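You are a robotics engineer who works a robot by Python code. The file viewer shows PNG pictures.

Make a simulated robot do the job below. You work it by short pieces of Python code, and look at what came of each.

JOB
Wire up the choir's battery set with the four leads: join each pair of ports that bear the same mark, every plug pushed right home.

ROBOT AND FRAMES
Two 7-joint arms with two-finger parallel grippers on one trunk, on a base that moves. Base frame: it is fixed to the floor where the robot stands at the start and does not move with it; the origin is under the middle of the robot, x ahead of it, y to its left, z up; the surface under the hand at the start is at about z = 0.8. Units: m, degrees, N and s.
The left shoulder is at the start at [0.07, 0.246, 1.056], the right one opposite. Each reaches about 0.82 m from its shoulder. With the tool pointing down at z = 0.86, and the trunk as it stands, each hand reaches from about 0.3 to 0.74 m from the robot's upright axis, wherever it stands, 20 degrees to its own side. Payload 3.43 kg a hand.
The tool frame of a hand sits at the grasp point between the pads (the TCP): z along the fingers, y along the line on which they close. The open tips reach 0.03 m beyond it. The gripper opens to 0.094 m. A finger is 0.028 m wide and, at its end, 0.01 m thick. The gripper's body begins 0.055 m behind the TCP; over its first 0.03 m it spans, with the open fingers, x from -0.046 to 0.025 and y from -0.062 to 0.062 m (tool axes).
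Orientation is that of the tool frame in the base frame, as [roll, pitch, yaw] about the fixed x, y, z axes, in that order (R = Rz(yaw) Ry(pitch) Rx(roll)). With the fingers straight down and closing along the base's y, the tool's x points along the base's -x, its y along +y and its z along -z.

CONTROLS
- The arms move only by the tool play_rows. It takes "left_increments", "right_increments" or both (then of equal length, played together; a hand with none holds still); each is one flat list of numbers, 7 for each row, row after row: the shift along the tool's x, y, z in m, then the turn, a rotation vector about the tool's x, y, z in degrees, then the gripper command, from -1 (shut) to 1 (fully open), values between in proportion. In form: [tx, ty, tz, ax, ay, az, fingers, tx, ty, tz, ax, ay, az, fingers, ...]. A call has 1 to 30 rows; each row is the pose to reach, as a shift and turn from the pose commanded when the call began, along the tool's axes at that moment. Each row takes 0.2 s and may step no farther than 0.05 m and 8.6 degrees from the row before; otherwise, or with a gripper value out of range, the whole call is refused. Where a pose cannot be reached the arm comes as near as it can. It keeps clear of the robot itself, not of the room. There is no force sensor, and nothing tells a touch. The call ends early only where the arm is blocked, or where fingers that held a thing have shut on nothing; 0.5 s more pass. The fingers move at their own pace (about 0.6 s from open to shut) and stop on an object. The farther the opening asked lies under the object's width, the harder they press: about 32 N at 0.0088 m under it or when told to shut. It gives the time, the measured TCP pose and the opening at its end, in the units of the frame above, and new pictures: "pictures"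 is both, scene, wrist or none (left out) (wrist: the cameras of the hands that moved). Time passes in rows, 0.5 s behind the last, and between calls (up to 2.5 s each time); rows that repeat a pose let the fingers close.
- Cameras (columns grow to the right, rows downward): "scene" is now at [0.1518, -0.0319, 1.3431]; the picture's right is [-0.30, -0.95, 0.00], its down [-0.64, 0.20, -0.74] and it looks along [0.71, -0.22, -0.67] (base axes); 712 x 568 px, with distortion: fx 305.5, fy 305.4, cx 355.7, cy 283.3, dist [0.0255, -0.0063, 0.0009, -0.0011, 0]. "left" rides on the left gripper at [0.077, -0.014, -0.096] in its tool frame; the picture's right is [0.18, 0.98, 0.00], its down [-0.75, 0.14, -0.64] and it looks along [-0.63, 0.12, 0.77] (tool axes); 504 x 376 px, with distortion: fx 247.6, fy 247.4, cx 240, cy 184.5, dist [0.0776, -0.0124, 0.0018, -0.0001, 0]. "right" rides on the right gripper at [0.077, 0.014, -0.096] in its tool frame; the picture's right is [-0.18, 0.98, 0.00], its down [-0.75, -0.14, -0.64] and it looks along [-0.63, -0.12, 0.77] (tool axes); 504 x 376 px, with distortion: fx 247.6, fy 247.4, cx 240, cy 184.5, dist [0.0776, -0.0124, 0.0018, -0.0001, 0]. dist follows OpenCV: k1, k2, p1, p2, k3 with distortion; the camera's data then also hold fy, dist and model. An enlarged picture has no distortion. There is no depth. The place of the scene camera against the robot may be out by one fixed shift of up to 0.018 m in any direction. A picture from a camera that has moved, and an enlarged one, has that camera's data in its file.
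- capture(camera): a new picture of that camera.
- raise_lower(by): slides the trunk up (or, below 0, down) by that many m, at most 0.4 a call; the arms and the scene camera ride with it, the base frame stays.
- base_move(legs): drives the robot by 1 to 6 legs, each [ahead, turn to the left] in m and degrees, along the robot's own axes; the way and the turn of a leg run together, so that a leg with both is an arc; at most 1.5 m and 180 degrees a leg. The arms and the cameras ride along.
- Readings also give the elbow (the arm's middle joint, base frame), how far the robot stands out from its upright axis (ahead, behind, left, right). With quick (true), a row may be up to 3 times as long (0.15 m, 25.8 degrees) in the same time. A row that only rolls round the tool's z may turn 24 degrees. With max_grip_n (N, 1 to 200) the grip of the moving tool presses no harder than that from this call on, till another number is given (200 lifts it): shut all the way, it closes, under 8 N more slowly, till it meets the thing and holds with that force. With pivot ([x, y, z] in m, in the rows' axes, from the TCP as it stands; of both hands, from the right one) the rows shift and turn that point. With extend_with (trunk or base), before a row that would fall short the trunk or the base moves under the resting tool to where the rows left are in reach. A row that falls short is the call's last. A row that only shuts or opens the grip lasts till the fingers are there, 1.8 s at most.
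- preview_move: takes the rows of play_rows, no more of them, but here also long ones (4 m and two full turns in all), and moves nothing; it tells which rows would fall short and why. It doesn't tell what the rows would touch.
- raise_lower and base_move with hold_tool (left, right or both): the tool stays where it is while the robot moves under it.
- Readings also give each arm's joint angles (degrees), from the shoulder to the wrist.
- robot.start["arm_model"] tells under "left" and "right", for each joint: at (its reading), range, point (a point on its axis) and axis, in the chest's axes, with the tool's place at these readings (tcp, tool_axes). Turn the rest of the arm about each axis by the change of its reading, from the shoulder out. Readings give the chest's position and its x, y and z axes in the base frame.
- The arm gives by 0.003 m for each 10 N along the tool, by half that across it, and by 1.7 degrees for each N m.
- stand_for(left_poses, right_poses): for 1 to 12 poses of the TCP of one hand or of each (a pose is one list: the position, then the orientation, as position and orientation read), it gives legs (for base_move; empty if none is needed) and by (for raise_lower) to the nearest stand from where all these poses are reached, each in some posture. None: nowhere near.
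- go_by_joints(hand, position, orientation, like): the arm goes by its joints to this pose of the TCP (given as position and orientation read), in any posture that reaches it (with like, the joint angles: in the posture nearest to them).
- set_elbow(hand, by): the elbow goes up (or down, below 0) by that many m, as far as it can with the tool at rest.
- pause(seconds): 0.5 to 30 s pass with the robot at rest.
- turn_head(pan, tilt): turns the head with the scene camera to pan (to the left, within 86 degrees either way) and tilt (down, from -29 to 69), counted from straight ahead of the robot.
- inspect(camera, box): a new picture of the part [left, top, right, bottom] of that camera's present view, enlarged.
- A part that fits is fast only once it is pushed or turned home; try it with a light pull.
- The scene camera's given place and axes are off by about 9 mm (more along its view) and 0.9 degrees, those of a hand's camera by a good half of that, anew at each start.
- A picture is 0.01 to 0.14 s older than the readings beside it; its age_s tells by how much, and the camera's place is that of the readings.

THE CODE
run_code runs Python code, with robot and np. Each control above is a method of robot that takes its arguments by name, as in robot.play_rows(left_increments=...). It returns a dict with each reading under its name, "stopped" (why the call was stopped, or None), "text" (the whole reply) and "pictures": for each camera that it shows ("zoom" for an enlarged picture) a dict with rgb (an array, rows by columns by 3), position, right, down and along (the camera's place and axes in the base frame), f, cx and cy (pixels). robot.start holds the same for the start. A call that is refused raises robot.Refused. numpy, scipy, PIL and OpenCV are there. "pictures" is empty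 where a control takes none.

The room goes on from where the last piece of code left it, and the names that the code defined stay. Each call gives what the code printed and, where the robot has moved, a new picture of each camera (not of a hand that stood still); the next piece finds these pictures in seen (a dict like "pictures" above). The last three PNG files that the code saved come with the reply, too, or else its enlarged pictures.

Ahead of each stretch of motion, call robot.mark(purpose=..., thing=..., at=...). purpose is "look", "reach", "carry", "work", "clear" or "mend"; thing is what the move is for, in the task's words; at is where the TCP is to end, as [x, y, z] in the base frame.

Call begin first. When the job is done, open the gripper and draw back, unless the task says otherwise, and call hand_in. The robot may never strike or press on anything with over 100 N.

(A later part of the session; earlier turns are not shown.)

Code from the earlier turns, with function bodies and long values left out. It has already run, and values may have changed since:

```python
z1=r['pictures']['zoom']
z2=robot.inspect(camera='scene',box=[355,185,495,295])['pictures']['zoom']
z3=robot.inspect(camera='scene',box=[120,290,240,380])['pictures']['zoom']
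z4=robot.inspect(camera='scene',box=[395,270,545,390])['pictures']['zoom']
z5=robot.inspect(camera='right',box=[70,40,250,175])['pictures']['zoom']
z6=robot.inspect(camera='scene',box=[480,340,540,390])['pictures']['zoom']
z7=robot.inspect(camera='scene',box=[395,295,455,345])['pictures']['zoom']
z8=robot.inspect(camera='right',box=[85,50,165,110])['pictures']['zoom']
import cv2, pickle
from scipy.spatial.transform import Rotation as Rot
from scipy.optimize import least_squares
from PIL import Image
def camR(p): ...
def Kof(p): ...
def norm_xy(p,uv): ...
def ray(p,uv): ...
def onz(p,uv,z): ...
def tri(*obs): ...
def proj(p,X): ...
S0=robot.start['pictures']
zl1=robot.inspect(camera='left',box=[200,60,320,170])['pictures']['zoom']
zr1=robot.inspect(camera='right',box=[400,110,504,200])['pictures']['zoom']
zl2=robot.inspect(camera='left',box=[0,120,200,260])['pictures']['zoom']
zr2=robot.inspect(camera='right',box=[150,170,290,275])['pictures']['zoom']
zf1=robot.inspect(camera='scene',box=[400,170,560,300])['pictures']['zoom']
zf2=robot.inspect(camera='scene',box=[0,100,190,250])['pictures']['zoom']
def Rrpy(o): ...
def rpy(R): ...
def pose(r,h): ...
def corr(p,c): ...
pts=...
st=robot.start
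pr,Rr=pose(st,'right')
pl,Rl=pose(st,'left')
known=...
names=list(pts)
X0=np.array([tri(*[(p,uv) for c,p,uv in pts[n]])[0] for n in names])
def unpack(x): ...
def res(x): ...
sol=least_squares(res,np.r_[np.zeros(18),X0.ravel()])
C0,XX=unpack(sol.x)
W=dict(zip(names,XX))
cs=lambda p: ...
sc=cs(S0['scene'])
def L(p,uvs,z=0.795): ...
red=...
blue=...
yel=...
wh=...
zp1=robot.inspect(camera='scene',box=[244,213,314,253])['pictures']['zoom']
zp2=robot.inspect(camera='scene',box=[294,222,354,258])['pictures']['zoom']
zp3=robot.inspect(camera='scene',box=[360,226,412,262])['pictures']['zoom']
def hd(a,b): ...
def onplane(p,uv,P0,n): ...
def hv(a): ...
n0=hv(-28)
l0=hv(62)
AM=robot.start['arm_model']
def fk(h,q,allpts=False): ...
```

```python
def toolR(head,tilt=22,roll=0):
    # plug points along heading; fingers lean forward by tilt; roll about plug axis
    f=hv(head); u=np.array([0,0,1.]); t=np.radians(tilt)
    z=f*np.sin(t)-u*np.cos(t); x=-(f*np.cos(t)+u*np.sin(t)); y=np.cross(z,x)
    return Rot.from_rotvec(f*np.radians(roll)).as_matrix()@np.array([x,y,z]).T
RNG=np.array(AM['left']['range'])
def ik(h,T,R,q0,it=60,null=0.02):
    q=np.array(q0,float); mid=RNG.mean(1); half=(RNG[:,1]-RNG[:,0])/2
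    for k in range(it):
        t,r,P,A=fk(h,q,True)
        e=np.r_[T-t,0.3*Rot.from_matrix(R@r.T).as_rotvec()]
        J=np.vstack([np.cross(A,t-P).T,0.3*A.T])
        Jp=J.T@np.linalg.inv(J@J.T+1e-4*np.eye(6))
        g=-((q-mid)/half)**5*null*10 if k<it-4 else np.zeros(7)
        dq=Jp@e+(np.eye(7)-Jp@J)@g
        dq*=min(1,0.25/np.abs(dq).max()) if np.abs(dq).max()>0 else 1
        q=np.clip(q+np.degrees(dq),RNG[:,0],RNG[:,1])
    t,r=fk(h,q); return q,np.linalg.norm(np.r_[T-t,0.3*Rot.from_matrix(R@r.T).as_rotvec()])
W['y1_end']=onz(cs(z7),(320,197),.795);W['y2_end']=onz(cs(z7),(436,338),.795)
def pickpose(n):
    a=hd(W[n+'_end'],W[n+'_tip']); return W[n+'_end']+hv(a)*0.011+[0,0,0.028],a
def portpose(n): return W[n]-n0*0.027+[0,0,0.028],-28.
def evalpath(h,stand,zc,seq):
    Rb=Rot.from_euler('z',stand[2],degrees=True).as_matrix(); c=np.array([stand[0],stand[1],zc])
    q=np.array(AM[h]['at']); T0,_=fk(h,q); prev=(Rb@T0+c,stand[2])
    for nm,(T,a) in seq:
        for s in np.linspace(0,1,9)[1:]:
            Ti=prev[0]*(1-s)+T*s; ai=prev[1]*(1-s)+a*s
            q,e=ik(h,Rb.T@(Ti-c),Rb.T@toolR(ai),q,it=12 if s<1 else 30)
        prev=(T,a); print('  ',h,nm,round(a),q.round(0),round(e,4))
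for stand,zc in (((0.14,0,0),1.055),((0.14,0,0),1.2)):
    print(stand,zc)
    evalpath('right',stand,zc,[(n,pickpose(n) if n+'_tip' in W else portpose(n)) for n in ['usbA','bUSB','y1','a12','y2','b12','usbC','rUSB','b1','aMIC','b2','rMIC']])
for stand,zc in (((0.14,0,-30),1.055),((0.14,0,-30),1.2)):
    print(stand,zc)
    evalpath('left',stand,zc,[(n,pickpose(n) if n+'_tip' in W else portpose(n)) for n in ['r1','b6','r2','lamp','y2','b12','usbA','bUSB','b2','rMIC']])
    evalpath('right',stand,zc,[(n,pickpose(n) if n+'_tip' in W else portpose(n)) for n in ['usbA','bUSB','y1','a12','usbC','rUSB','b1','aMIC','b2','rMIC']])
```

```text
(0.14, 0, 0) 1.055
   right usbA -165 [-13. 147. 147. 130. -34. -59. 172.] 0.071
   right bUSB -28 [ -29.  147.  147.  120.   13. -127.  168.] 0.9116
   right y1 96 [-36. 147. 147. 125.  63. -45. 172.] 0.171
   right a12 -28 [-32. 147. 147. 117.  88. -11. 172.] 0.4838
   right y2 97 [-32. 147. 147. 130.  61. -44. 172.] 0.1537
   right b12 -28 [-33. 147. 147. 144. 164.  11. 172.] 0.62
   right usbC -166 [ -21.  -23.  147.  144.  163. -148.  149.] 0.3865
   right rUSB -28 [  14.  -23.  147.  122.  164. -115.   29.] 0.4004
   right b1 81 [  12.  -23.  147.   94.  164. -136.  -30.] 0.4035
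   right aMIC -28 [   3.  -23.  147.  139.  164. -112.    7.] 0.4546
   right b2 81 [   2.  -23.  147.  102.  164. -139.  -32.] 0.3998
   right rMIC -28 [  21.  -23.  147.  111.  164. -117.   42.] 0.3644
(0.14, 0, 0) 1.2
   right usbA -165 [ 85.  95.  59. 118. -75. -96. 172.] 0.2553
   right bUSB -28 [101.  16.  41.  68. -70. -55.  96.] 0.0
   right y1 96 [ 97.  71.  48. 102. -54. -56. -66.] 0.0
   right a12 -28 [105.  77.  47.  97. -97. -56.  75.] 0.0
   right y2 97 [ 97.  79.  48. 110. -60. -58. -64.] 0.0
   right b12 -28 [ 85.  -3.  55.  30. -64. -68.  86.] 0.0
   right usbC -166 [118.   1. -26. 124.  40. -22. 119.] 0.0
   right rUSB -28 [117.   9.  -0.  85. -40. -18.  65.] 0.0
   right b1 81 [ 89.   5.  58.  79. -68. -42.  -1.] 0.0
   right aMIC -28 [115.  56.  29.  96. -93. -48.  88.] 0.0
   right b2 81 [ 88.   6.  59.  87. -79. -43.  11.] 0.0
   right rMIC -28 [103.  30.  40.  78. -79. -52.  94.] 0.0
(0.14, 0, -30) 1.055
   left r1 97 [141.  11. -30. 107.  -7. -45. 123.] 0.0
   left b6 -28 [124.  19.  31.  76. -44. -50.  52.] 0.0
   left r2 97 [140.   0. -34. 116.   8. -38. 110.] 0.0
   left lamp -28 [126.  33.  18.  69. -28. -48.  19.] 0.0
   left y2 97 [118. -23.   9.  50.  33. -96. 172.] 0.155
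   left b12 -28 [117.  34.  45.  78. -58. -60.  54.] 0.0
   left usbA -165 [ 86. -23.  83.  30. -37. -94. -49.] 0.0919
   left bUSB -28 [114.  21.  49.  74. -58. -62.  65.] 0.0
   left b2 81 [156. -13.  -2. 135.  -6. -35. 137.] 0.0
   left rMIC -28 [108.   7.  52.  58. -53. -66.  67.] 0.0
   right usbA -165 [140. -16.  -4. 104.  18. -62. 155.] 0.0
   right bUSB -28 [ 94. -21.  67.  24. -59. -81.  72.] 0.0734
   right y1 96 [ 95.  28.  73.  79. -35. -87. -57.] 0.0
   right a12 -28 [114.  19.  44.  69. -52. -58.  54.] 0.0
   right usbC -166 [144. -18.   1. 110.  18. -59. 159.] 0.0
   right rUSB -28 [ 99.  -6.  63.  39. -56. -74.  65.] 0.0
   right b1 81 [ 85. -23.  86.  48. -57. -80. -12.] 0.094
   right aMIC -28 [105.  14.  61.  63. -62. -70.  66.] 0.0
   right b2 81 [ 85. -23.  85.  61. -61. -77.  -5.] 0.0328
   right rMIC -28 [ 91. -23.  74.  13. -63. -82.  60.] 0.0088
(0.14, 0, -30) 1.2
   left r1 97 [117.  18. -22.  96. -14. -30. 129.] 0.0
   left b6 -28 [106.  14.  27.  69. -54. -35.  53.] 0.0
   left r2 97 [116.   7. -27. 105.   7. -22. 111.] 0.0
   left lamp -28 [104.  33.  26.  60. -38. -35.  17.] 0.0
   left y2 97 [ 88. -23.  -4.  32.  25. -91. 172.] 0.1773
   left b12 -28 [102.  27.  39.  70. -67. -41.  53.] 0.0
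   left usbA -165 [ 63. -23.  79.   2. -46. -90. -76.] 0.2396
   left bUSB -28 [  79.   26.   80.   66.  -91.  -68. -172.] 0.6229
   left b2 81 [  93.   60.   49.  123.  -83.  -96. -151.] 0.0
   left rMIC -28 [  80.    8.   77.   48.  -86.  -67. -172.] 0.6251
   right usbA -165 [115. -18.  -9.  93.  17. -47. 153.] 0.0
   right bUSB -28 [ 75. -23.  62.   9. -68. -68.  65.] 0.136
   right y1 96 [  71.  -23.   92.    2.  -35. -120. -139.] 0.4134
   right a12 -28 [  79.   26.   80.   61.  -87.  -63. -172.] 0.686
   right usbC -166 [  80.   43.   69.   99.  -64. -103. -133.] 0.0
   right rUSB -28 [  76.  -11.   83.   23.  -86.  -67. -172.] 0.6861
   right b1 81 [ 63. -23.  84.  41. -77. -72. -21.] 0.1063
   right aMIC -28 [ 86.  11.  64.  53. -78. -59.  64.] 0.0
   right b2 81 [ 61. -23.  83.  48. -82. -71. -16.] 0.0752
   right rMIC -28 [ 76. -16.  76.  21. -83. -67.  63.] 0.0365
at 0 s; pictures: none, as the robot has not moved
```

```python
def rv(a,deg): return cv2.Rodrigues(np.array(a,float)*np.radians(deg))[0]
def wrap(a): return (np.array(a)+180)%360-180
def ang_about(a,u,v):
    u=u-a*(u@a);v=v-a*(v@a); return np.degrees(np.arctan2(np.cross(u,v)@a,u@v))
def ik_all(h,T,R,sw=np.arange(-180,180,6)):
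    s=1 if h=='left' else -1
    S=np.array([0.0699,0.2463*s,0]); Wc=T-0.19*R[:,2]-S; d=np.linalg.norm(Wc)
    E=np.array([-0.0297,0,-0.2895]); F=np.array([0.0298,0,-0.3345]); a,b=np.linalg.norm(E),np.linalg.norm(F)
    c=(d*d-a*a-b*b)/(2*a*b)
    if abs(c)>1: return []
    ey=np.array([0,1.,0]); ez=np.array([0,0,1.]); q4=np.degrees(np.arccos(c))-ang_about(ey,E,F)
    R4=rv(ey,q4); w0=(E+R4@F)/d; B0=np.array([w0,ey,np.cross(w0,ey)]).T
    w=Wc/d; y=np.cross(ez,w); y/=np.linalg.norm(y); out=[]
    a6=np.array([0,-0.866,0.5*s]); a6/=np.linalg.norm(a6); Rt=np.diag([-1.,1,-1])
    for ph in sw:
        yy=rv(w,-ph*s)@y; R3=np.array([w,yy,np.cross(w,yy)]).T@B0.T
        e=Rot.from_matrix(R3).as_euler('YXZ',degrees=True)
        Rw=(R3@R4).T@R@Rt.T; zz=Rw[:,2]; c6=(zz[2]-.25)/.75
        if abs(c6)>1: continue
        for sb,ee in enumerate((e,wrap([e[0]+180,180-e[1],e[2]+180]))):
          for br in (-1,1):
            q6=br*np.degrees(np.arccos(c6)); R6=rv(a6,q6); q5=ang_about(ez,R6@ez,zz)
            R7=(rv(ez,q5)@R6).T@Rw; q7=np.degrees(np.arctan2(R7[1,0],R7[0,0]))
            q=np.array([-ee[0],ee[1]*s,ee[2],q4,q5,q6,q7]); m=np.minimum(q-RNG[:,0],RNG[:,1]-q).min()
            if m>0: out.append((ph,br,m,q))
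    return out
def show(h,stand,zc,names,tilt=22):
    Rb=Rot.from_euler('z',stand[2],degrees=True).as_matrix(); c=np.array([stand[0],stand[1],zc])
    for n in names:
        T,a=pickpose(n) if n+'_tip' in W else portpose(n)
        o=ik_all(h,Rb.T@(T-c),Rb.T@toolR(a,tilt),sw=[0,30,60,90])
        print(h,n)
        for ph,br,m,q in o: print('    ',ph,br,round(m),q.round(0))
o=ik_all('right',*fk('right',AM['right']['at'])); print([ (x[0],x[3].round()) for x in o if x[1]==-1 and 30<x[0]<60])
show('right',(0.13,0,0),1.12,['usbA','bUSB','y1','a12','b12','rUSB','b1','aMIC','rMIC'])
```

```text
[(np.int64(54), array([  -3.,  135.,  141.,  112.,   -4., -119.,  -83.]))]
right usbA
     0 -1 2 [ 144.   22.   27.  125.   22.  -38. -170.]
     0 1 19 [ 144.   22.   27.  125. -139.   38.   29.]
     30 -1 12 [158.  47.  24. 125.  50. -61. 159.]
     30 1 12 [158.  47.  24. 125. -97.  61.  12.]
     60 -1 5 [   7.  108. -142.  125.   60.  -91.  143.]
     60 1 5 [   7.  108. -142.  125.  -67.   91.   16.]
     90 -1 3 [ -63.   74.  135.  125.   60. -125.  127.]
     90 1 3 [-63.  74. 135. 125. -32. 125.  35.]
     90 -1 19 [ 117.  106.  -45.  125.   60. -125.  127.]
     90 1 19 [117. 106. -45. 125. -32. 125.  35.]
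right bUSB
     0 -1 16 [120.  -7.  -4.  70.  13. -40. -64.]
     0 1 16 [ 120.   -7.   -4.   70. -146.   40.  136.]
     30 -1 33 [115.  10. -28.  70.  49. -53. -86.]
     30 1 33 [ 115.   10.  -28.   70. -103.   53.  121.]
     60 -1 47 [102.  24. -56.  70.  72. -71. -97.]
     60 1 47 [102.  24. -56.  70. -69.  71. 123.]
     90 -1 52 [  83.   29.  -89.   70.   88.  -91. -100.]
     90 1 38 [ 83.  29. -89.  70. -38.  91. 134.]
right y1
     0 -1 36 [134.  16.  15. 107. -43. -46. 133.]
     0 1 3 [134.  16.  15. 107. 161.  46. -23.]
     30 -1 32 [138.  41.   1. 107.   7. -43.  97.]
     30 1 13 [ 138.   41.    1.  107. -151.   43.  -60.]
     60 -1 37 [130.  66. -21. 107.  41. -59.  67.]
     60 1 37 [ 130.   66.  -21.  107. -107.   59.  -82.]
     90 -1 27 [  45.   78. -120.  107.   57.  -85.   49.]
     90 1 27 [  45.   78. -120.  107.  -74.   85.  -82.]
right a12
     0 -1 32 [138.  20.  21. 101.  -4. -14.  -2.]
     30 -1 25 [145.  44.   7. 101.  65. -30. -61.]
     30 1 25 [145.  44.   7. 101. -99.  30. 134.]
     60 -1 26 [144.  68. -12. 101.  82. -55. -71.]
     60 1 26 [144.  68. -12. 101. -69.  55. 138.]
     90 -1 22 [  47.   82. -125.  101.   91.  -81.  -73.]
     90 1 19 [  47.   82. -125.  101.  -43.   81.  153.]
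right b12
     0 -1 7 [102. -16.  -3.  35.   3. -61. -71.]
     0 1 7 [ 102.  -16.   -3.   35. -144.   61.  142.]
     30 -1 16 [ 99.  -7. -31.  35.  35. -67. -81.]
     30 1 16 [  99.   -7.  -31.   35. -109.   67.  136.]
     60 -1 23 [ 93.  -0. -59.  35.  62. -77. -88.]
     60 1 23 [ 93.  -0. -59.  35. -75.  77. 135.]
     90 -1 25 [ 83.   2. -88.  35.  86. -87. -90.]
     90 1 25 [ 83.   2. -88.  35. -43.  87. 140.]
right rUSB
     0 -1 28 [128.   5.   4.  88.  16. -25. -47.]
     0 1 12 [ 128.    5.    4.   88. -152.   25.  146.]
     30 -1 44 [126.  27. -17.  88.  60. -41. -79.]
     30 1 44 [126.  27. -17.  88. -99.  41. 122.]
     60 -1 56 [111.  46. -46.  88.  78. -64. -89.]
     60 1 47 [111.  46. -46.  88. -67.  64. 125.]
     90 -1 55 [ 79.  54. -92.  88.  91. -87. -92.]
     90 1 33 [ 79.  54. -92.  88. -38.  87. 139.]
right b1
     30 -1 15 [116.  -8. -37.  84.  17. -30.  30.]
     30 1 15 [ 116.   -8.  -37.   84. -148.   30. -135.]
     60 -1 29 [101.   6. -58.  84.  57. -46.   2.]
     60 1 18 [ 101.    6.  -58.   84. -100.   46. -154.]
     90 -1 36 [ 80.  13. -83.  84.  76. -68.  -9.]
     90 1 21 [  80.   13.  -83.   84.  -67.   68. -151.]
right aMIC
     0 -1 35 [135.  13.  13.  99.  12. -16. -29.]
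     0 1 4 [ 135.   13.   13.   99. -160.   16.  159.]
     30 -1 33 [137.  37.  -4.  99.  66. -35. -74.]
     30 1 33 [137.  37.  -4.  99. -96.  35. 124.]
     60 -1 44 [126.  60. -31.  99.  82. -60. -83.]
     60 1 43 [126.  60. -31.  99. -66.  60. 129.]
     90 -1 45 [  71.   71. -100.   99.   92.  -84.  -84.]
     90 1 27 [  71.   71. -100.   99.  -40.   84.  145.]
right rMIC
     0 -1 23 [125.   0.   0.  81.  15. -31. -55.]
     0 1 15 [ 125.    0.    0.   81. -149.   31.  141.]
     30 -1 43 [121.  20. -23.  81.  55. -46. -82.]
     30 1 43 [ 121.   20.  -23.   81. -101.   46.  122.]
     60 -1 60 [107.  37. -51.  81.  76. -67. -93.]
     60 1 48 [107.  37. -51.  81. -68.  67. 124.]
     90 -1 57 [ 81.  44. -90.  81.  90. -89. -95.]
     90 1 35 [ 81.  44. -90.  81. -38.  89. 137.]
at 0 s; pictures: none, as the robot has not moved
```

```python
_ik_all=ik_all
def ik_br(h,T,R,sw):
    o=[x for x in _ik_all(h,T,R,sw) if x[1]==-1 and x[3][1]<90]
    if h=='right':
        for x in o: x[3][2]*=-1; x[3][6]*=-1
    return o
allp=['r1','b6','r2','lamp','usbA','bUSB','y1','a12','y2','b12','usbC','rUSB','b1','aMIC','b2','rMIC']
def show2(h,stand,zc,names):
    Rb=Rot.from_euler('z',stand[2],degrees=True).as_matrix(); c=np.array([stand[0],stand[1],zc]); print(stand,zc)
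    for n in names:
        T,a=pickpose(n) if n+'_tip' in W else portpose(n)
        o=ik_br(h,Rb.T@(T-c),Rb.T@toolR(a),np.arange(-30,121,10))
        if not o: print('  ',n,'none'); continue
        b=max(o,key=lambda x:x[2]); print('  ',n,'sw',o[0][0],o[-1][0],'best',b[0],round(b[2]),b[3].round())
show2('right',(0.15,0.045,35),1.12,allp)
show2('right',(0.15,0.045,35),1.2,allp)
P=[]
for n in allp:
    T,a=pickpose(n) if n+'_tip' in W else portpose(n); P.append(list(T)+list(rpy(toolR(a))))
print(robot.stand_for(right_poses=[[float(v) for v in p] for p in P[:12]])['text'])
```

```text
(0.15, 0.045, 35) 1.12
   r1 sw -30 120 best 80 62 [ 86.  40.  76.  82.  64. -62.  -8.]
   b6 sw -30 90 best -20 31 [135.   8. -36. 108. -37. -16.   7.]
   r2 sw -20 120 best 50 52 [112.  31.  40.  92.  47. -38. -16.]
   lamp sw -30 120 best 70 62 [100.  53.  61.  73.  77. -82. 110.]
   usbA sw -30 120 best -30 16 [154.  46. -94. 123. -26. -23.  92.]
   bUSB sw -30 120 best -20 31 [138.  11. -41. 113. -56. -14. -19.]
   y1 sw -20 120 best 120 13 [ -53.   18. -109.  118.   53. -132.  -50.]
   a12 sw -30 120 best -30 24 [146.  41. -83. 107. -95. -41. -80.]
   y2 sw -10 120 best 120 11 [ -55.   11. -106.  122.   51. -136.  -52.]
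   b12 sw -30 90 best 80 43 [111.  83.  55. 101.  87. -88. 112.]
   usbC sw -30 110 best -30 13 [154.  43. -92. 131. -31. -17.  86.]
   rUSB sw -30 120 best -30 30 [135.  21. -60. 114. -96. -29. -64.]
   b1 sw -20 100 best -10 14 [ 140.   -5.   -9.  130. -108.  -30. -139.]
   aMIC sw -30 120 best -30 30 [140.  31. -72. 114. -99. -36. -78.]
   b2 sw -20 100 best -10 7 [ 142.   -8.   -4.  137. -120.  -30. -147.]
   rMIC sw -30 120 best -30 30 [133.  14. -53. 114. -91. -25. -53.]
(0.15, 0.045, 35) 1.2
   r1 sw -30 120 best 80 59 [ 77.  36.  76.  73.  69. -54. -14.]
   b6 sw -30 70 best -10 41 [127.  21. -26. 103.  30.  -5.  65.]
   r2 sw -20 120 best 70 60 [ 86.  37.  62.  84.  70. -45.  -8.]
   lamp sw -30 120 best 50 64 [101.  44.  40.  66.  72. -62. 106.]
   usbA sw -30 120 best -30 20 [150.  60. -85. 115. -27. -15.  92.]
   bUSB sw -30 50 best -20 36 [ 126.   18.  -35.  108. -101.   -8.  -64.]
   y1 sw -10 120 best 120 16 [ -50.   16. -119.  110.   69. -119.  -64.]
   a12 sw -30 120 best -30 32 [ 138.   52.  -73.  101. -108.  -37.  -93.]
   y2 sw -30 120 best 120 15 [ -51.    8. -116.  114.   69. -122.  -67.]
   b12 sw -30 90 best 60 48 [121.  71.  27.  96.  92. -64. 113.]
   usbC sw -30 120 best -30 21 [149.  59. -82. 122. -38.  -8.  79.]
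   rUSB sw -30 120 best -30 35 [ 124.   30.  -51.  109. -117.  -26.  -84.]
   b1 sw -30 100 best 40 22 [121.  43.  13. 122. 128. -17.  57.]
   aMIC sw -30 120 best -30 36 [ 131.   42.  -62.  108. -116.  -33.  -94.]
   b2 sw -20 110 best 40 16 [120.  40.  14. 128. 143. -22.  78.]
   rMIC sw -30 120 best -30 36 [ 122.   22.  -45.  108. -114.  -22.  -75.]
legs: [[0.0, 33.7], [0.2704, 0.0], [0.0, -18.7]]
by: 0.0
at 0 s; pictures: scene
```

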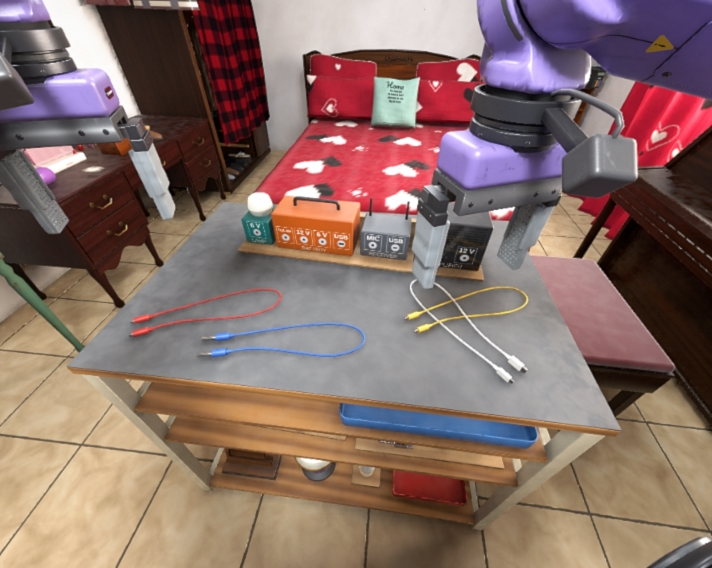

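```python
def rows_from(p0,R0,poses):
    out=[]
    for T,R,g in poses:
        out+=list(R0.T@(T-p0))+list(Rot.from_matrix(R0.T@R).as_rotvec(degrees=True))+[g]
    return [float(v) for v in out]
T,a=pickpose('usbA')
ps=[(pr*(1-s)+(T+[0,0,.02])*s,toolR(a*s,22*s),0.) for s in np.linspace(0,1,25)[1:]]
r=robot.preview_move(right_increments=rows_from(pr,Rr,ps)); print({k:v for k,v in r.items() if k!='pictures'})
def show3(h,stand,zc,names,sw=(0,30,60)):
    Rb=Rot.from_euler('z',stand[2],degrees=True).as_matrix(); c=np.array([stand[0],stand[1],zc]); print(h,stand,zc)
    for n in names:
        T,a=pickpose(n) if n+'_tip' in W else portpose(n)
        o=ik_br(h,Rb.T@(T-c),Rb.T@toolR(a),sw)
        print('  ',n,*[(x[0],x[3].round().astype(int).tolist()) for x in o])
show3('left',(0.11,-0.04,-38),1.055,['r1','b6','r2','lamp','usbA','bUSB','usbC','rUSB','b1','aMIC','b2','rMIC'])
show3('right',(0.11,-0.04,12),1.055,['y1','a12','y2','b12','usbC','rUSB','b1','aMIC','b2','rMIC'])
```

```text
{'stopped': None, 'text': 'right hand would fall short: row 14, 15, 16, 17, 18, 19, 20, 21, 22 (row 14: joint 1, 7 at its end (1 is at the shoulder); short by 0.014 m and 7.0 degrees; another posture of the arm reaches the last pose; with extend_with the robot looks for a place from which the rows are in reach)', 'right hand would fall short': 'row 14, 15, 16, 17, 18, 19, 20, 21, 22 (row 14: joint 1, 7 at its end (1 is at the shoulder); short by 0.014 m and 7.0 degrees; another posture of the arm reaches the last pose; with extend_with the robot looks for a place from which the rows are in reach)'}
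left (0.11, -0.04, -38) 1.055
   r1 (0, [150, 29, -40, 103, -23, -47, 127]) (30, [170, 49, -36, 103, -50, -67, 151])
   b6 (0, [136, 7, -7, 86, 9, -32, 7]) (30, [135, 29, 14, 86, -40, -42, 43]) (60, [122, 48, 43, 86, -65, -63, 59])
   r2 (0, [155, 26, -43, 113, -28, -42, 130])
   lamp (0, [132, 24, -20, 71, 24, -43, -19]) (30, [135, 42, 2, 71, -21, -46, 7]) (60, [126, 60, 32, 71, -52, -61, 26])
   usbA (30, [115, -17, 41, 64, 8, -65, -70]) (60, [102, -6, 63, 64, -23, -74, -52])
   bUSB (0, [135, 3, -3, 85, 4, -33, 17]) (30, [132, 24, 19, 85, -42, -44, 51]) (60, [118, 42, 48, 85, -66, -65, 66])
   usbC (30, [121, -12, 42, 78, 5, -57, -72]) (60, [105, 1, 63, 78, -28, -67, -49])
   rUSB (0, [125, -9, 6, 67, -1, -43, 40]) (30, [120, 8, 30, 67, -39, -53, 63]) (60, [107, 21, 58, 67, -64, -71, 75])
   b1 (0, [155, 9, -19, 131, -33, -39, 146])
   aMIC (0, [119, -18, 10, 54, -1, -53, 53]) (30, [114, -4, 35, 54, -35, -61, 70]) (60, [103, 5, 61, 54, -61, -76, 80])
   b2 (0, [159, 7, -18, 140, -37, -36, 152])
   rMIC (0, [129, -3, 3, 75, 0, -38, 32]) (30, [124, 15, 26, 75, -41, -49, 58]) (60, [111, 30, 55, 75, -65, -68, 72])
right (0.11, -0.04, 12) 1.055
   y1 (0, [151, 17, -28, 119, -43, -49, -129]) (30, [164, 42, -22, 119, 5, -46, -93])
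   a12 (0, [155, 19, -36, 111, -5, -18, 5])
   y2 (0, [155, 17, -32, 127, -42, -46, -135])
   b12 (0, [117, -6, 3, 52, 4, -60, 74]) (30, [113, 7, 30, 52, 36, -69, 89]) (60, [103, 17, 59, 52, 60, -83, 99])
   usbC (0, [163, 14, -38, 142, 16, -41, 172])
   rUSB (0, [143, 10, -13, 98, 14, -28, 48]) (30, [145, 34, 4, 98, 55, -46, 82]) (60, [135, 57, 30, 98, 72, -71, 94])
   b1 (0, [136, -18, 18, 91, -41, -35, -61]) (30, [126, 3, 36, 91, 19, -34, -21]) (60, [109, 18, 59, 91, 55, -51, 7])
   aMIC (0, [151, 15, -25, 109, 9, -20, 29]) (30, [161, 39, -14, 109, 60, -39, 74]) (60, [167, 65, -4, 109, 75, -66, 86])
   b2 (0, [141, -19, 22, 99, -42, -30, -63]) (30, [129, 2, 38, 99, 26, -29, -13]) (60, [111, 18, 59, 99, 61, -49, 15])
   rMIC (0, [138, 7, -7, 91, 14, -34, 57]) (30, [137, 29, 13, 91, 52, -51, 86]) (60, [124, 50, 41, 91, 70, -74, 98])
at 0 s; pictures: scene
```

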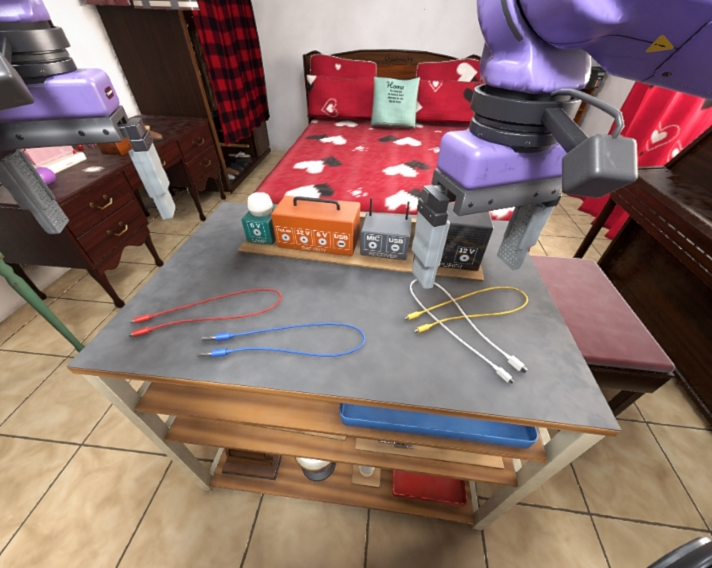

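```python
T,a=pickpose('r1')
robot.mark(purpose='reach',thing='red lead, first plug',at=[float(v) for v in T])
r=robot.base_move(legs=[[0.118,-38]]); print(r['text'])
r=robot.raise_lower(by=0.08); 
r=robot.turn_head(pan=26,tilt=46); print(r['text'])
last=r
```

```text
clock: 2.6
left_position: [0.595, -0.2665, 1.1697]
left_orientation: [-180.0, 0.1, 141.9]
left_width: 0.0939
left_joint angles: [149.5, 10.8, 42.5, 64.8, 12.9, -119.6, 72.3]
left_elbow: [0.4684, 0.0383, 1.294]
right_position: [0.2511, -0.4377, 1.1441]
right_orientation: [180.0, 0.1, 142.1]
right_width: 0.094
right_joint angles: [169.6, 50.6, 48.4, 112.0, 3.4, -125.1, 91.7]
right_elbow: [-0.0748, -0.4754, 1.2505]
trunk travel left (down, up): [-0.636, 0.204]
robot x, y, heading: [0.1114, -0.0364, -38.0]
stands out: [0.578, 0.272, 0.359, 0.535]
chest position: [0.1103, -0.0389, 1.0555]
chest axes: [[0.7868, -0.6172, -0.0003], [0.6172, 0.7868, 0.0004], [0.0, -0.0005, 1.0]]
head pan, tilt: [-17.4, 42.0]
clock: 5.8
left_position: [0.595, -0.2663, 1.2477]
left_orientation: [-180.0, 0.1, 141.9]
left_width: 0.0939
left_joint angles: [149.5, 10.9, 42.6, 64.9, 12.8, -119.5, 72.3]
left_elbow: [0.4684, 0.0402, 1.3711]
right_position: [0.2508, -0.4386, 1.223]
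right_orientation: [180.0, 0.1, 142.1]
right_width: 0.094
right_joint angles: [169.6, 50.6, 48.5, 111.9, 3.4, -125.2, 91.8]
right_elbow: [-0.073, -0.4753, 1.3304]
trunk travel left (down, up): [-0.716, 0.124]
robot x, y, heading: [0.1113, -0.0364, -38.0]
stands out: [0.578, 0.272, 0.36, 0.535]
chest position: [0.1087, -0.0376, 1.1359]
chest axes: [[0.7868, -0.6172, -0.0001], [0.6172, 0.7868, 0.0001], [0.0001, -0.0001, 1.0]]
head pan, tilt: [26.0, 46.1]
at 6 s; pictures: scene, right, left
```

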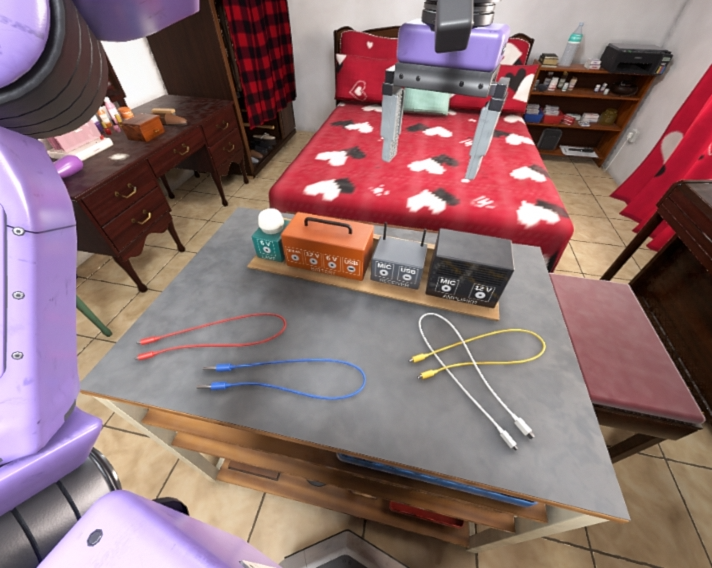

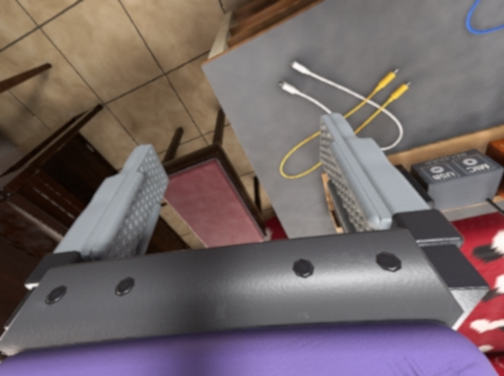

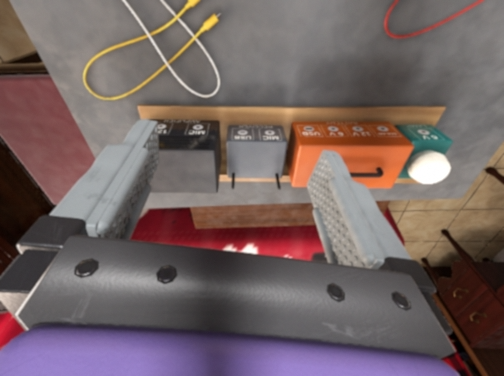

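```python
CK={'scene':'s','left':'l','right':'r'}
CC={k:v.copy() for k,v in C0.items()}
OBS=[]  # (view, cam, pic, uv, name)
for n in pts:
    for c,p,uv in pts[n]: OBS.append((0,c,p,np.array(uv,float),n))
OBS+= [(0,'s',zp2,np.array((336.5,304.)),'b6'),(0,'s',zp2,np.array((117,279.5)),'b12'),(0,'s',z2,np.array((557,377.)),'a12'),(0,'r',zr2,np.array((122.5,203)),'aMIC')]
KN=[(0,c,p,np.array(uv,float),X,6) for c,p,uv,X in known]
VIEW=1
cur=dict(seen)
def zoom(cam,X,w=None):
    p=robot.capture(camera=cam)['pictures'][cam]; cur[cam]=p
    H,Wd=p['rgb'].shape[:2]; w=w or Wd/6; h=w*H/Wd
    u,v=proj(corr(p,CC[CK[cam]]),X)[0]
    l=min(max(u-w/2,0),Wd-w); t=min(max(v-h/2,0),H-h)
    return robot.inspect(camera=cam,box=[int(round(l)),int(round(t)),int(round(l+w)),int(round(t+h))])['pictures']['zoom']
def disc(c,z,X,show=None,r0=0.0107):
    # fit the pale ring round a port in the rectified face plane; returns the pixel of its centre
    zc=corr(z,CC[c]); g=z['rgb'].astype(np.float32).min(2); X=np.array(X,float); ez=np.array([0,0,1.])
    s=np.arange(-0.022,0.02201,0.0002); A,B=np.meshgrid(s,s)
    uv=proj(zc,X+A.reshape(-1,1)*l0+B.reshape(-1,1)*ez).astype(np.float32).reshape(len(s),len(s),2)
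    im=cv2.GaussianBlur(cv2.remap(g,uv[...,0],uv[...,1],cv2.INTER_LINEAR),(0,0),1.2)
    gy,gx=np.gradient(im); k=int(r0/0.0002)+3; yy,xx=np.mgrid[-k:k+1,-k:k+1]; rr=np.hypot(xx,yy)+1e-6; ring=np.exp(-((rr-r0/0.0002)/1.5)**2)
    mag=np.hypot(gx,gy)+3
    sc_=-(cv2.matchTemplate(gx/mag,(ring*xx/rr).astype(np.float32),cv2.TM_CCORR)+cv2.matchTemplate(gy/mag,(ring*yy/rr).astype(np.float32),cv2.TM_CCORR))
    j,i=np.unravel_index(sc_.argmax(),sc_.shape); c0=np.array([i+k,j+k],float)
    from scipy.ndimage import map_coordinates as mc
    E=[];Wt=[]
    for th in np.radians(np.arange(0,360,4)):
        rs=np.arange(k-10,k+4,0.1); d=np.array([np.cos(th),np.sin(th)]); P=c0+rs[:,None]*d
        v=mc(gx,[P[:,1],P[:,0]],order=3)*d[0]+mc(gy,[P[:,1],P[:,0]],order=3)*d[1]; E.append(P[v.argmin()]);Wt.append(-v.min())
    E=np.array(E);Wt=np.array(Wt);E=E[Wt>0.4*np.percentile(Wt,80)]
    f=least_squares(lambda x:np.hypot(*(E-x[:2]).T)-x[2],[*c0,k-3],loss='cauchy',f_scale=0.5)
    Xc=X+(s[0]+f.x[0]*.0002)*l0+(s[0]+f.x[1]*.0002)*ez
    return proj(zc,Xc)[0],round(f.x[2]*.2,2),int((np.abs(f.fun)<1).sum()),((Xc-X)@l0*1000).round(1),((Xc-X)[2]*1000).round(1)
ports=['lamp','b12','b6','bUSB','rMIC','rUSB','aMIC','a12']
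for n in ports:
    z=zoom('scene',W[n]); d=disc('s',z,W[n]); print(n,d); OBS.append((1,'s',z,d[0],n))
for n,z in (('lamp',zp1),('b12',zp2),('b6',zp2),('bUSB',zp2),('rMIC',zp3),('rUSB',zp3),('a12',z2)): print(n,disc('s',z,W[n]))
for zz in (0.2,0.3,0.4): print('base corner',onz(cs(cur['scene']),(350,530),zz)-[0.111,-0.037,0])
za=zoom('scene',(W['r1_tip']+W['b2_end'])/2); zb=zoom('scene',(W['y1_tip']+W['usbA_tip'])/2,150); zc=zoom('scene',np.array(last['left_position']),120)
```

```text
lamp (array([352.8617, 289.4213]), np.float64(10.85), 90, np.float64(1.1), np.float64(-2.2))
b12 (array([353.5177, 289.2247]), np.float64(10.8), 90, np.float64(0.6), np.float64(-2.1))
b6 (array([354.8807, 287.8554]), np.float64(10.81), 90, np.float64(0.5), np.float64(-2.2))
bUSB (array([352.9825, 286.81  ]), np.float64(10.82), 90, np.float64(0.5), np.float64(-1.7))
rMIC (array([356.857 , 291.4792]), np.float64(10.9), 90, np.float64(0.1), np.float64(-3.7))
rUSB (array([356.1364, 292.417 ]), np.float64(10.99), 90, np.float64(-0.2), np.float64(-4.2))
aMIC (array([354.0265, 292.3265]), np.float64(10.9), 90, np.float64(-0.1), np.float64(-3.8))
a12 (array([358.1021, 291.3343]), np.float64(10.95), 90, np.float64(-1.0), np.float64(-3.4))
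lamp (array([130.7655, 278.9929]), np.float64(10.78), 90, np.float64(0.0), np.float64(0.0))
b12 (array([117.2653, 278.8434]), np.float64(10.72), 90, np.float64(-0.1), np.float64(0.2))
b6 (array([336.7853, 303.8122]), np.float64(10.72), 90, np.float64(-0.1), np.float64(0.1))
bUSB (array([559.8012, 329.1881]), np.float64(10.72), 90, np.float64(0.0), np.float64(0.5))
rMIC (array([173.4367, 300.6605]), np.float64(10.8), 90, np.float64(-0.1), np.float64(0.0))
rUSB (array([480.1567, 335.2732]), np.float64(10.89), 90, np.float64(-0.2), np.float64(0.3))
a12 (array([556.6239, 376.6106]), np.float64(10.89), 90, np.float64(0.2), np.float64(0.2))
base corner [ 0.2508 -0.0754  0.2   ]
base corner [ 0.2415 -0.0739  0.3   ]
base corner [ 0.2322 -0.0725  0.4   ]
at 6 s; pictures: 044_zoom.png, 046_zoom.png, 048_zoom.png
```

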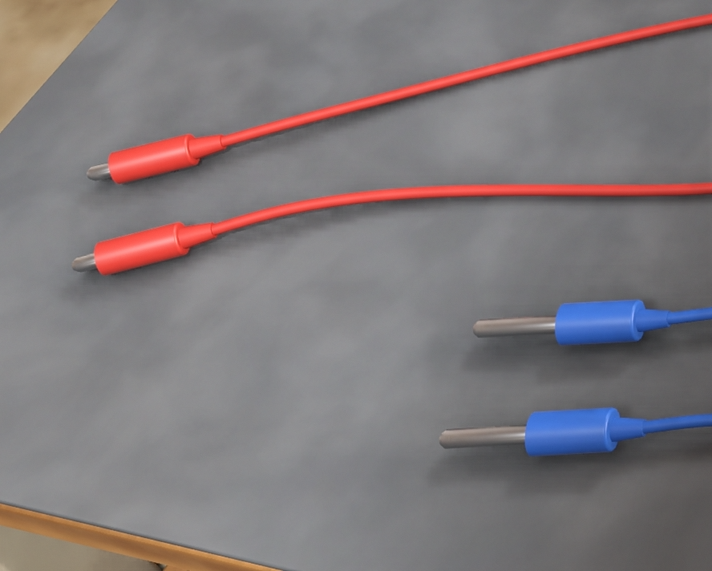

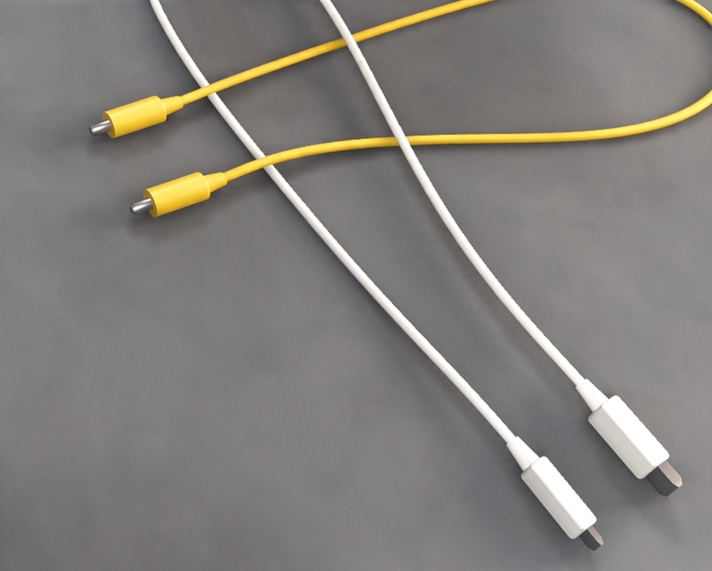

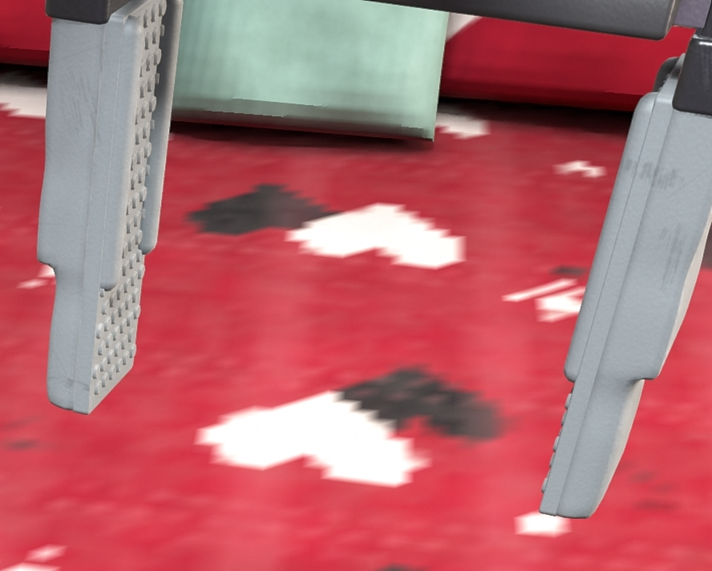

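```python
def add(c,z,**k):
    for n,uv in k.items(): OBS.append((VIEW,c,z,np.array(uv,float),n))
add('s',za,r1_tip=(87,174),r1_end=(223,142),r2_tip=(73,265),r2_end=(214,230),b1_tip=(473,328),b1_end=(667,318),b2_tip=(439,439),b2_end=(643,427))
add('s',zb,y1_tip=(92,130),y2_tip=(133,208),usbA_tip=(673,489),usbC_tip=(598,546),usbA_end=(582,383),usbC_end=(512,440))
pl,Rl=pose(last,'left')
KN+=[(1,'s',zc,np.array(uv,float),pl+Rl@X,6) for uv,X in (((132,368),[-.014,.047,.03]),((89,414),[.014,.047,.03]),((540,514),[.014,-.047,.03]))]
for k in KN[-3:]: print(k[3],proj(cs(k[2]),k[4]))
def over(c,z,Xs,name,lines=()):
    im=z['rgb'].copy(); zc_=corr(z,CC[c])
    for u in proj(zc_,Xs): cv2.drawMarker(im,tuple(int(round(a)) for a in u),(0,255,0),cv2.MARKER_CROSS,9,1)
    for Ln in lines: cv2.polylines(im,[(proj(zc_,Ln)*16).round().astype(np.int32)],False,(0,255,255),1,cv2.LINE_AA,4)
    Image.fromarray(im).save(name+'.png')
Xa=[pl+Rl@[sx*.014,.047,.03] for sx in(1,-1)]; Xb=[pl+Rl@[sx*.014,-.047,.03] for sx in(1,-1)]
zd=zoom('left',np.mean(Xa,0)); ze=zoom('left',np.mean(Xb,0)); zg=zoom('left',W['y1_tip'])
over('l',zd,Xa,'a');over('l',ze,Xb,'b');over('l',zg,[W['y1_tip'],W['y1_end']],'c')
```

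```text
[132. 368.] [[141.1359 362.0993]]
[ 89. 414.] [[ 95.3341 412.3595]]
[540. 514.] [[538.4796 507.7266]]
at 6 s; pictures: a.png, b.png, c.png
```

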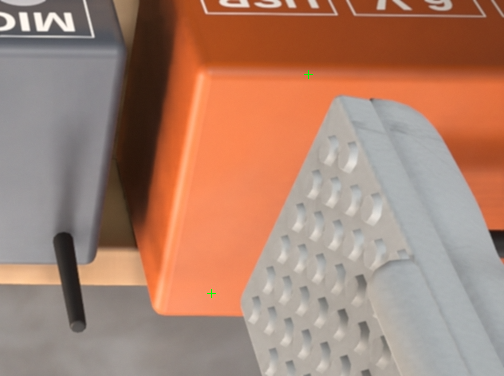

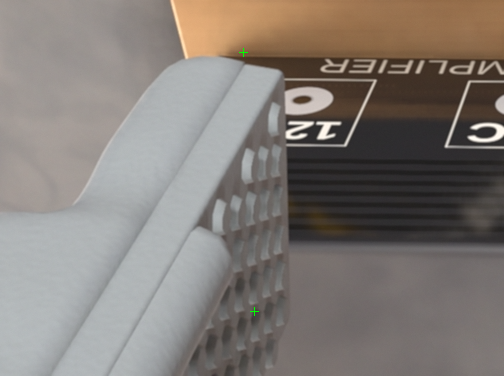

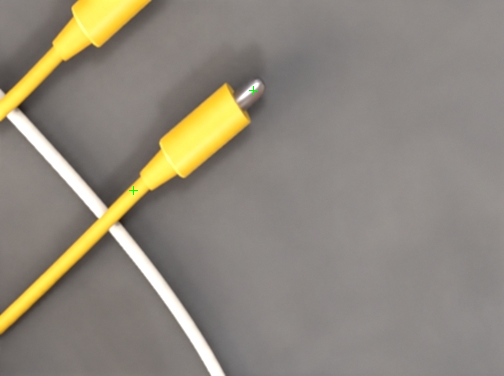

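```python
add('l',zg,y1_tip=(260,82),y1_end=(145,183))
# finger marks: (view,cam,pic,uv,(tcp,R),(sx,sy,half gap),sigma)
FN=[]
p0r,p0l=pose(robot.start,'right'),pose(robot.start,'left')
for z,uv,ps_,sx,sy in ((zf1,(431,372),p0r,-1,-1),(zf1,(501,438),p0r,1,-1),(zf1,(151,517),p0r,1,1),(zf2,(255,457),p0l,-1,1),(zf2,(222,507),p0l,1,1),(zf2,(603,454),p0l,1,-1)): FN.append((0,'s',z,np.array(uv,float),ps_,(sx,sy,.047),5))
for uv,sx,sy in (((132,368),-1,1),((89,414),1,1),((540,514),1,-1)): FN.append((1,'s',zc,np.array(uv,float),(pl,Rl),(sx,sy,.047),5))
for z,uv,sx,sy in ((zd,(336,95),1,1),(zd,(241,311),-1,1),(ze,(283,68),1,-1),(ze,(289,322),-1,-1)): FN.append((None,'l',z,np.array(uv,float),(pl,Rl),(sx,sy,.047),2))
def prep(p,uv):
    R=camR(p);U,_,Vt=np.linalg.svd(R); return np.array(p['position']),U@Vt,norm_xy(p,uv)[0],p['f']
VC={}
def BA(verbose=True,sp=0.0005,sa=0.06):
    global CC,FG
    nm=sorted({o[4] for o in OBS}); vs=sorted({(o[0],o[1]) for o in OBS}|{(o[0],o[1]) for o in FN if o[0] is not None}); ck='slr'
    al=OBS+FN; pp=[prep(o[2],o[3]) for o in al]
    P=np.array([a[0] for a in pp]);R=np.array([a[1] for a in pp]);xy=np.array([a[2] for a in pp]);f=np.array([a[3] for a in pp])
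    w=np.minimum(f,1900)/np.array([(0.5 if o[4] in ports else 1.5) for o in OBS]+[o[6] for o in FN])
    ci=np.array([ck.index(o[1]) for o in al]); vi=np.array([vs.index((o[0],o[1])) if o[0] is not None else len(vs) for o in al]); ni=np.array([nm.index(o[4]) for o in OBS])
    Xi=np.array([W[n] for n in nm]); nv=len(vs)
    Fp=np.array([o[4][0] for o in FN]);FR=np.array([o[4][1] for o in FN]);Fs=np.array([o[5] for o in FN])
    vsig=np.array([[sp*(2 if v[1]=='s' else 1)]*3+[np.radians(sa)]*3 for v in vs])
    def un(x): return x[:18].reshape(3,6),x[18:20],x[20:20+6*nv].reshape(nv,6),x[20+6*nv:].reshape(-1,3)
    def rs(x):
        C,G,V,X=un(x); D=C[ci]+np.vstack([V,np.zeros(6)])[vi]
        Fl=np.c_[Fs[:,0]*(.014+G[0]),Fs[:,1]*(Fs[:,2]+G[1]),np.full(len(Fs),.03)]
        XW=np.vstack([X[ni],Fp+np.einsum('nij,nj->ni',FR,Fl)])
        Xc=Rot.from_rotvec(-D[:,3:]).apply(np.einsum('nji,nj->ni',R,XW-P)-D[:,:3])
        e=(Xc[:,:2]/Xc[:,2:]-xy)*w[:,None]
        return np.r_[e.ravel(),C[0,:3]/.012,C[0,3:]/.012,C[1:,:3].ravel()/.004,C[1:,3:].ravel()/.007,G/.0005,(V/vsig).ravel(),(X-Xi).ravel()/.05]
    s=least_squares(rs,np.r_[np.concatenate([CC[k] for k in ck]),0,0,np.zeros(6*nv),Xi.ravel()],x_scale=1e-3,loss='soft_l1',f_scale=2)
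    C,FG,V,X=un(s.x); CC={k:C[i].copy() for i,k in enumerate(ck)}
    sd=np.sqrt(np.diag(np.linalg.inv(s.jac.T@s.jac))); sC,_,_,sX=un(sd)
    for n,x_ in zip(nm,X): W[n]=x_.copy()
    for v,x_ in zip(vs,V): VC[v]=x_.copy()
    print('cost',round(s.cost,1),'n',len(al),'G',FG*1000)
    for i,k in enumerate(ck): print(k,(C[i,:3]*1000).round(1),np.degrees(C[i,3:]).round(2),'sd',(sC[i,:3]*1000).round(1),np.degrees(sC[i,3:]).round(2))
    e=np.abs(s.fun[:2*len(al)]).reshape(-1,2).max(1)
    print('bad',[(o[0],o[1],o[4] if isinstance(o[4],str) else o[5],round(float(a),1)) for o,a in zip(al,e) if a>2.5])
    for v in vs[-4:]: print(v,(VC[v][:3]*1000).round(1),np.degrees(VC[v][3:]).round(2))
    for n,x_,s_ in zip(nm,X,sX):
        if verbose is True or n in verbose: print(n,x_,(s_*1000).round(1),'n,l',round(x_@n0,4),round(x_@l0,4))
BA()
def G_(w): return float(np.clip(w/0.094*2-1,-1,1))
CMD={h:pose(last,h) for h in ('left','right')}; GR={'left':1.,'right':1.}
def play(h,poses,preview=True,**kw):
    global last,VIEW
    rows=rows_from(*CMD[h],poses)
    if preview:
        t=robot.preview_move(**{h+'_increments':rows})['text']
        if 'row ' in t and 'fall short: row' in t: print('PREVIEW',t); raise RuntimeError('not played')
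    r=robot.play_rows(**{h+'_increments':rows},**kw); last=r; VIEW+=1
    CMD[h]=(poses[-1][0].copy(),poses[-1][1].copy()); GR[h]=poses[-1][2]
    p,R=pose(r,h)
    print('t',r['clock'],'stop',r['stopped'],'pos',p,'err mm',((p-CMD[h][0])*1000).round(1),'deg',Rot.from_matrix(R@CMD[h][1].T).as_rotvec(degrees=True).round(2),'w',r[h+'_width'],'q',r[h+'_joint angles'],'chest',r['chest position'][2])
    if r['stopped']: print(r['text']); CMD[h]=(p,R)
    return r
from scipy.interpolate import PchipInterpolator
def head_of(R):
    y=R[:,1]; a=np.degrees(np.arctan2(y[1],y[0]))-90; return a,np.degrees(np.arctan2(R[:,2]@hv(a),-R[2,2]))
def path(h,way,v=0.04,va=7.5,g=None,ease=True,start=None):
    # way: list of (position, heading, tilt[, roll]); smooth curve from the commanded pose
    a0,t0=head_of(CMD[h][1]); a0=way[0][1]+float(wrap(a0-way[0][1]))
    K=np.array([list(CMD[h][0])+(list(start) if start else [a0,t0,0])]+[list(w[0])+list(w[1:])+[0]*(4-len(w)) for w in way],float)
    def cost(K): d=np.diff(K,axis=0); return np.maximum(np.maximum(np.linalg.norm(d[:,:3],axis=1)/v,np.linalg.norm(d[:,3:],axis=1)/va),1e-6)
    u=np.r_[0,np.cumsum(cost(K))]; D=PchipInterpolator(u,K)(np.linspace(0,u[-1],400)); u=np.r_[0,np.cumsum(cost(D))]
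    n=max(1,int(np.ceil(u[-1]+(1 if ease else 0)))); st_=np.ones(n)
    if ease and n>2: st_[0]=st_[-1]=.5
    uu=np.cumsum(st_)/st_.sum()*u[-1]; Q=np.array([np.interp(uu,u,D[:,i]) for i in range(6)]).T
    return [(q[:3],toolR(*q[3:]),GR[h] if g is None else g) for q in Q]
T,a=pickpose('r1')
ps=path('left',[([0.63,-0.09,1.10],0,10),(T+[0,0,.1]-hv(a)*.04,a,22),(T,a,22)])
print(len(ps),robot.preview_move(left_increments=rows_from(*CMD['left'],ps))['text'])
```

```text
cost 19.3 n 83 G [-0.0037  0.4566]
s [ 4.8 15.1 20.5] [ 0.07  0.57 -0.2 ] sd [1.7 1.5 1.2] [0.18 0.19 0.1 ]
l [-1.5 -4.8 -2.8] [ 0.07  0.06 -0.26] sd [0.6 0.6 1.1] [0.2  0.2  0.09]
r [-0.4 -2.5  2.1] [ 0.27 -0.1  -0.18] sd [1.8 1.6 1.4] [0.21 0.21 0.12]
bad []
(0, 'r') [-0. -0.  0.] [ 0.01 -0.   -0.  ]
(0, 's') [-0.1  0.4 -0.3] [-0.02  0.01 -0.01]
(1, 'l') [0.1 0.  0. ] [-0.    0.01  0.  ]
(1, 's') [ 0.2 -0.3  0.4] [ 0.02 -0.    0.01]
a12 [ 0.6664 -0.4981  0.844 ] [2.8 2.2 3.2] n,l 0.8222 -0.127
aMIC [ 0.7064 -0.4287  0.8416] [3.2 2.1 3.4] n,l 0.8249 -0.0469
b12 [ 0.8693 -0.1206  0.8439] [3.5 1.3 2.8] n,l 0.8242 0.3017
b1_end [0.6181 0.0767 0.8044] [2.  1.2 2.4] n,l 0.5098 0.3579
b1_tip [0.6285 0.1423 0.8037] [2.1 1.4 2.4] n,l 0.4881 0.4207
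b2_end [0.5785 0.0826 0.8044] [1.8 1.2 2.4] n,l 0.472 0.3446
b2_tip [0.5885 0.1481 0.8039] [1.9 1.4 2.3] n,l 0.45 0.4071
b6 [ 0.8441 -0.1668  0.8444] [3.3 1.2 2.8] n,l 0.8236 0.249
bUSB [ 0.8199 -0.2132  0.8438] [3.  1.2 2.7] n,l 0.824 0.1967
lamp [ 0.9426 -0.001   0.8439] [3.7 1.5 2.8] n,l 0.8327 0.4416
r1_end [0.7308 0.2446 0.8013] [2.8 2.2 2.9] n,l 0.5305 0.559
r1_tip [0.7252 0.2898 0.8023] [3.2 2.5 3.4] n,l 0.5042 0.5963
r2_end [0.6902 0.239  0.8022] [2.5 2.  2.8] n,l 0.4972 0.5351
r2_tip [0.6846 0.2843 0.8029] [2.8 2.3 3.2] n,l 0.471 0.5724
rMIC [ 0.7893 -0.2927  0.8436] [2.9 1.4 2.7] n,l 0.8343 0.1121
rUSB [ 0.7618 -0.3465  0.8426] [2.9 1.5 2.8] n,l 0.8353 0.0518
usbA_end [ 0.4074 -0.4384  0.8035] [2.1 2.2 3.6] n,l 0.5656 -0.1959
usbA_tip [ 0.3641 -0.451   0.8025] [1.9 2.3 3.6] n,l 0.5332 -0.2272
usbC_end [ 0.394  -0.4012  0.8011] [1.9 1.9 3.4] n,l 0.5362 -0.1693
usbC_tip [ 0.3525 -0.4123  0.8016] [1.8 2.  3.4] n,l 0.5049 -0.1986
y1_end [ 0.5628 -0.3318  0.7944] [ 4.1  9.4 49. ] n,l 0.6527 -0.0288
y1_tip [ 0.5561 -0.2858  0.8009] [1.9 1.1 2.6] n,l 0.6251 0.0088
y2_tip [ 0.5166 -0.2906  0.8003] [2.5 1.5 3.6] n,l 0.5926 -0.014
24 left hand would fall short: row 14, 15, 16, 17, 18, 19, 20, 21, 22, 23, 24 (row 14: joint 1, 7 at its end (1 is at the shoulder); short by 0.006 m and 2.0 degrees; another posture of the arm reaches the last pose; with extend_with the robot looks for a place from which the rows are in reach)
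at 6 s; pictures: scene
```

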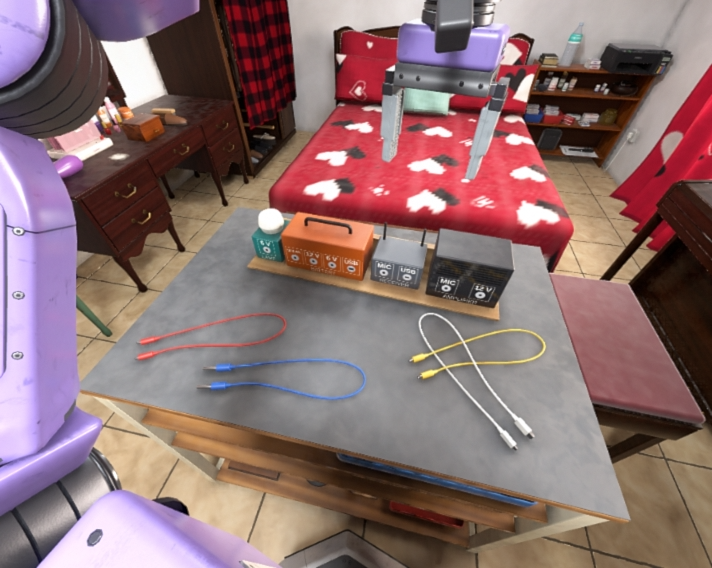

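```python
def chest(r): return np.array(r['chest position']),np.array(r['chest axes']).T
def postures(h,T,R,sw=(-15,0,15,30,45,60)):
    c,Rb=chest(last)
    for x in ik_br(h,Rb.T@(T-c),Rb.T@R,sw): print('   ',x[0],round(x[2]),x[3].round())
def pv(h,ps): print(len(ps),robot.preview_move(**{h+'_increments':rows_from(*CMD[h],ps)})['text'])
postures('left',*CMD['left']); print(); postures('left',T,toolR(a)); print(); postures('left',T+[0,0,.06],toolR(a))
pv('left',path('left',[([0.68,-0.12,1.02],-10,15),(T+[0,0,.05],a,22),(T,a,22)]))
pv('left',path('left',[([0.68,-0.12,1.02],-20,15),([0.73,0.2,.9],30,20),(T+[0,0,.03],a,22),(T,a,22)],v=.048,va=8.4))
T2,a2=pickpose('r2')
pv('left',path('left',[([0.68,-0.12,1.02],-10,15),(T2+[0,0,.05],a,22),(T2,a,22)]))
```

```text
-15 9 [ 160.  -14.    2.   65.   50. -114.   46.]
    0 12 [ 158.   -6.   14.   65.   37. -113.   53.]
    15 15 [ 155.    2.   27.   65.   25. -114.   61.]
    30 19 [ 151.    9.   39.   65.   15. -118.   70.]
    45 26 [ 144.   15.   53.   65.    6. -124.   80.]
    60 32 [ 136.   19.   68.   65.   -0. -132.   91.]

    -15 40 [130.  26. -38. 100.  -8. -33. 115.]
    0 31 [139.  36. -34. 100. -32. -39. 134.]
    15 23 [147.  46. -31. 100. -48. -49. 148.]
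    30 13 [157.  57. -30. 100. -59. -61. 157.]

    -15 31 [139.  21. -43. 104.  -3. -39. 111.]
    0 22 [148.  30. -39. 104. -25. -45. 129.]
    15 13 [157.  40. -36. 104. -41. -54. 143.]
    30 2 [168.  50. -35. 104. -52. -66. 153.]
25 every row is in reach
24 every row is in reach
25 every row is in reach
at 6 s; pictures: scene
```

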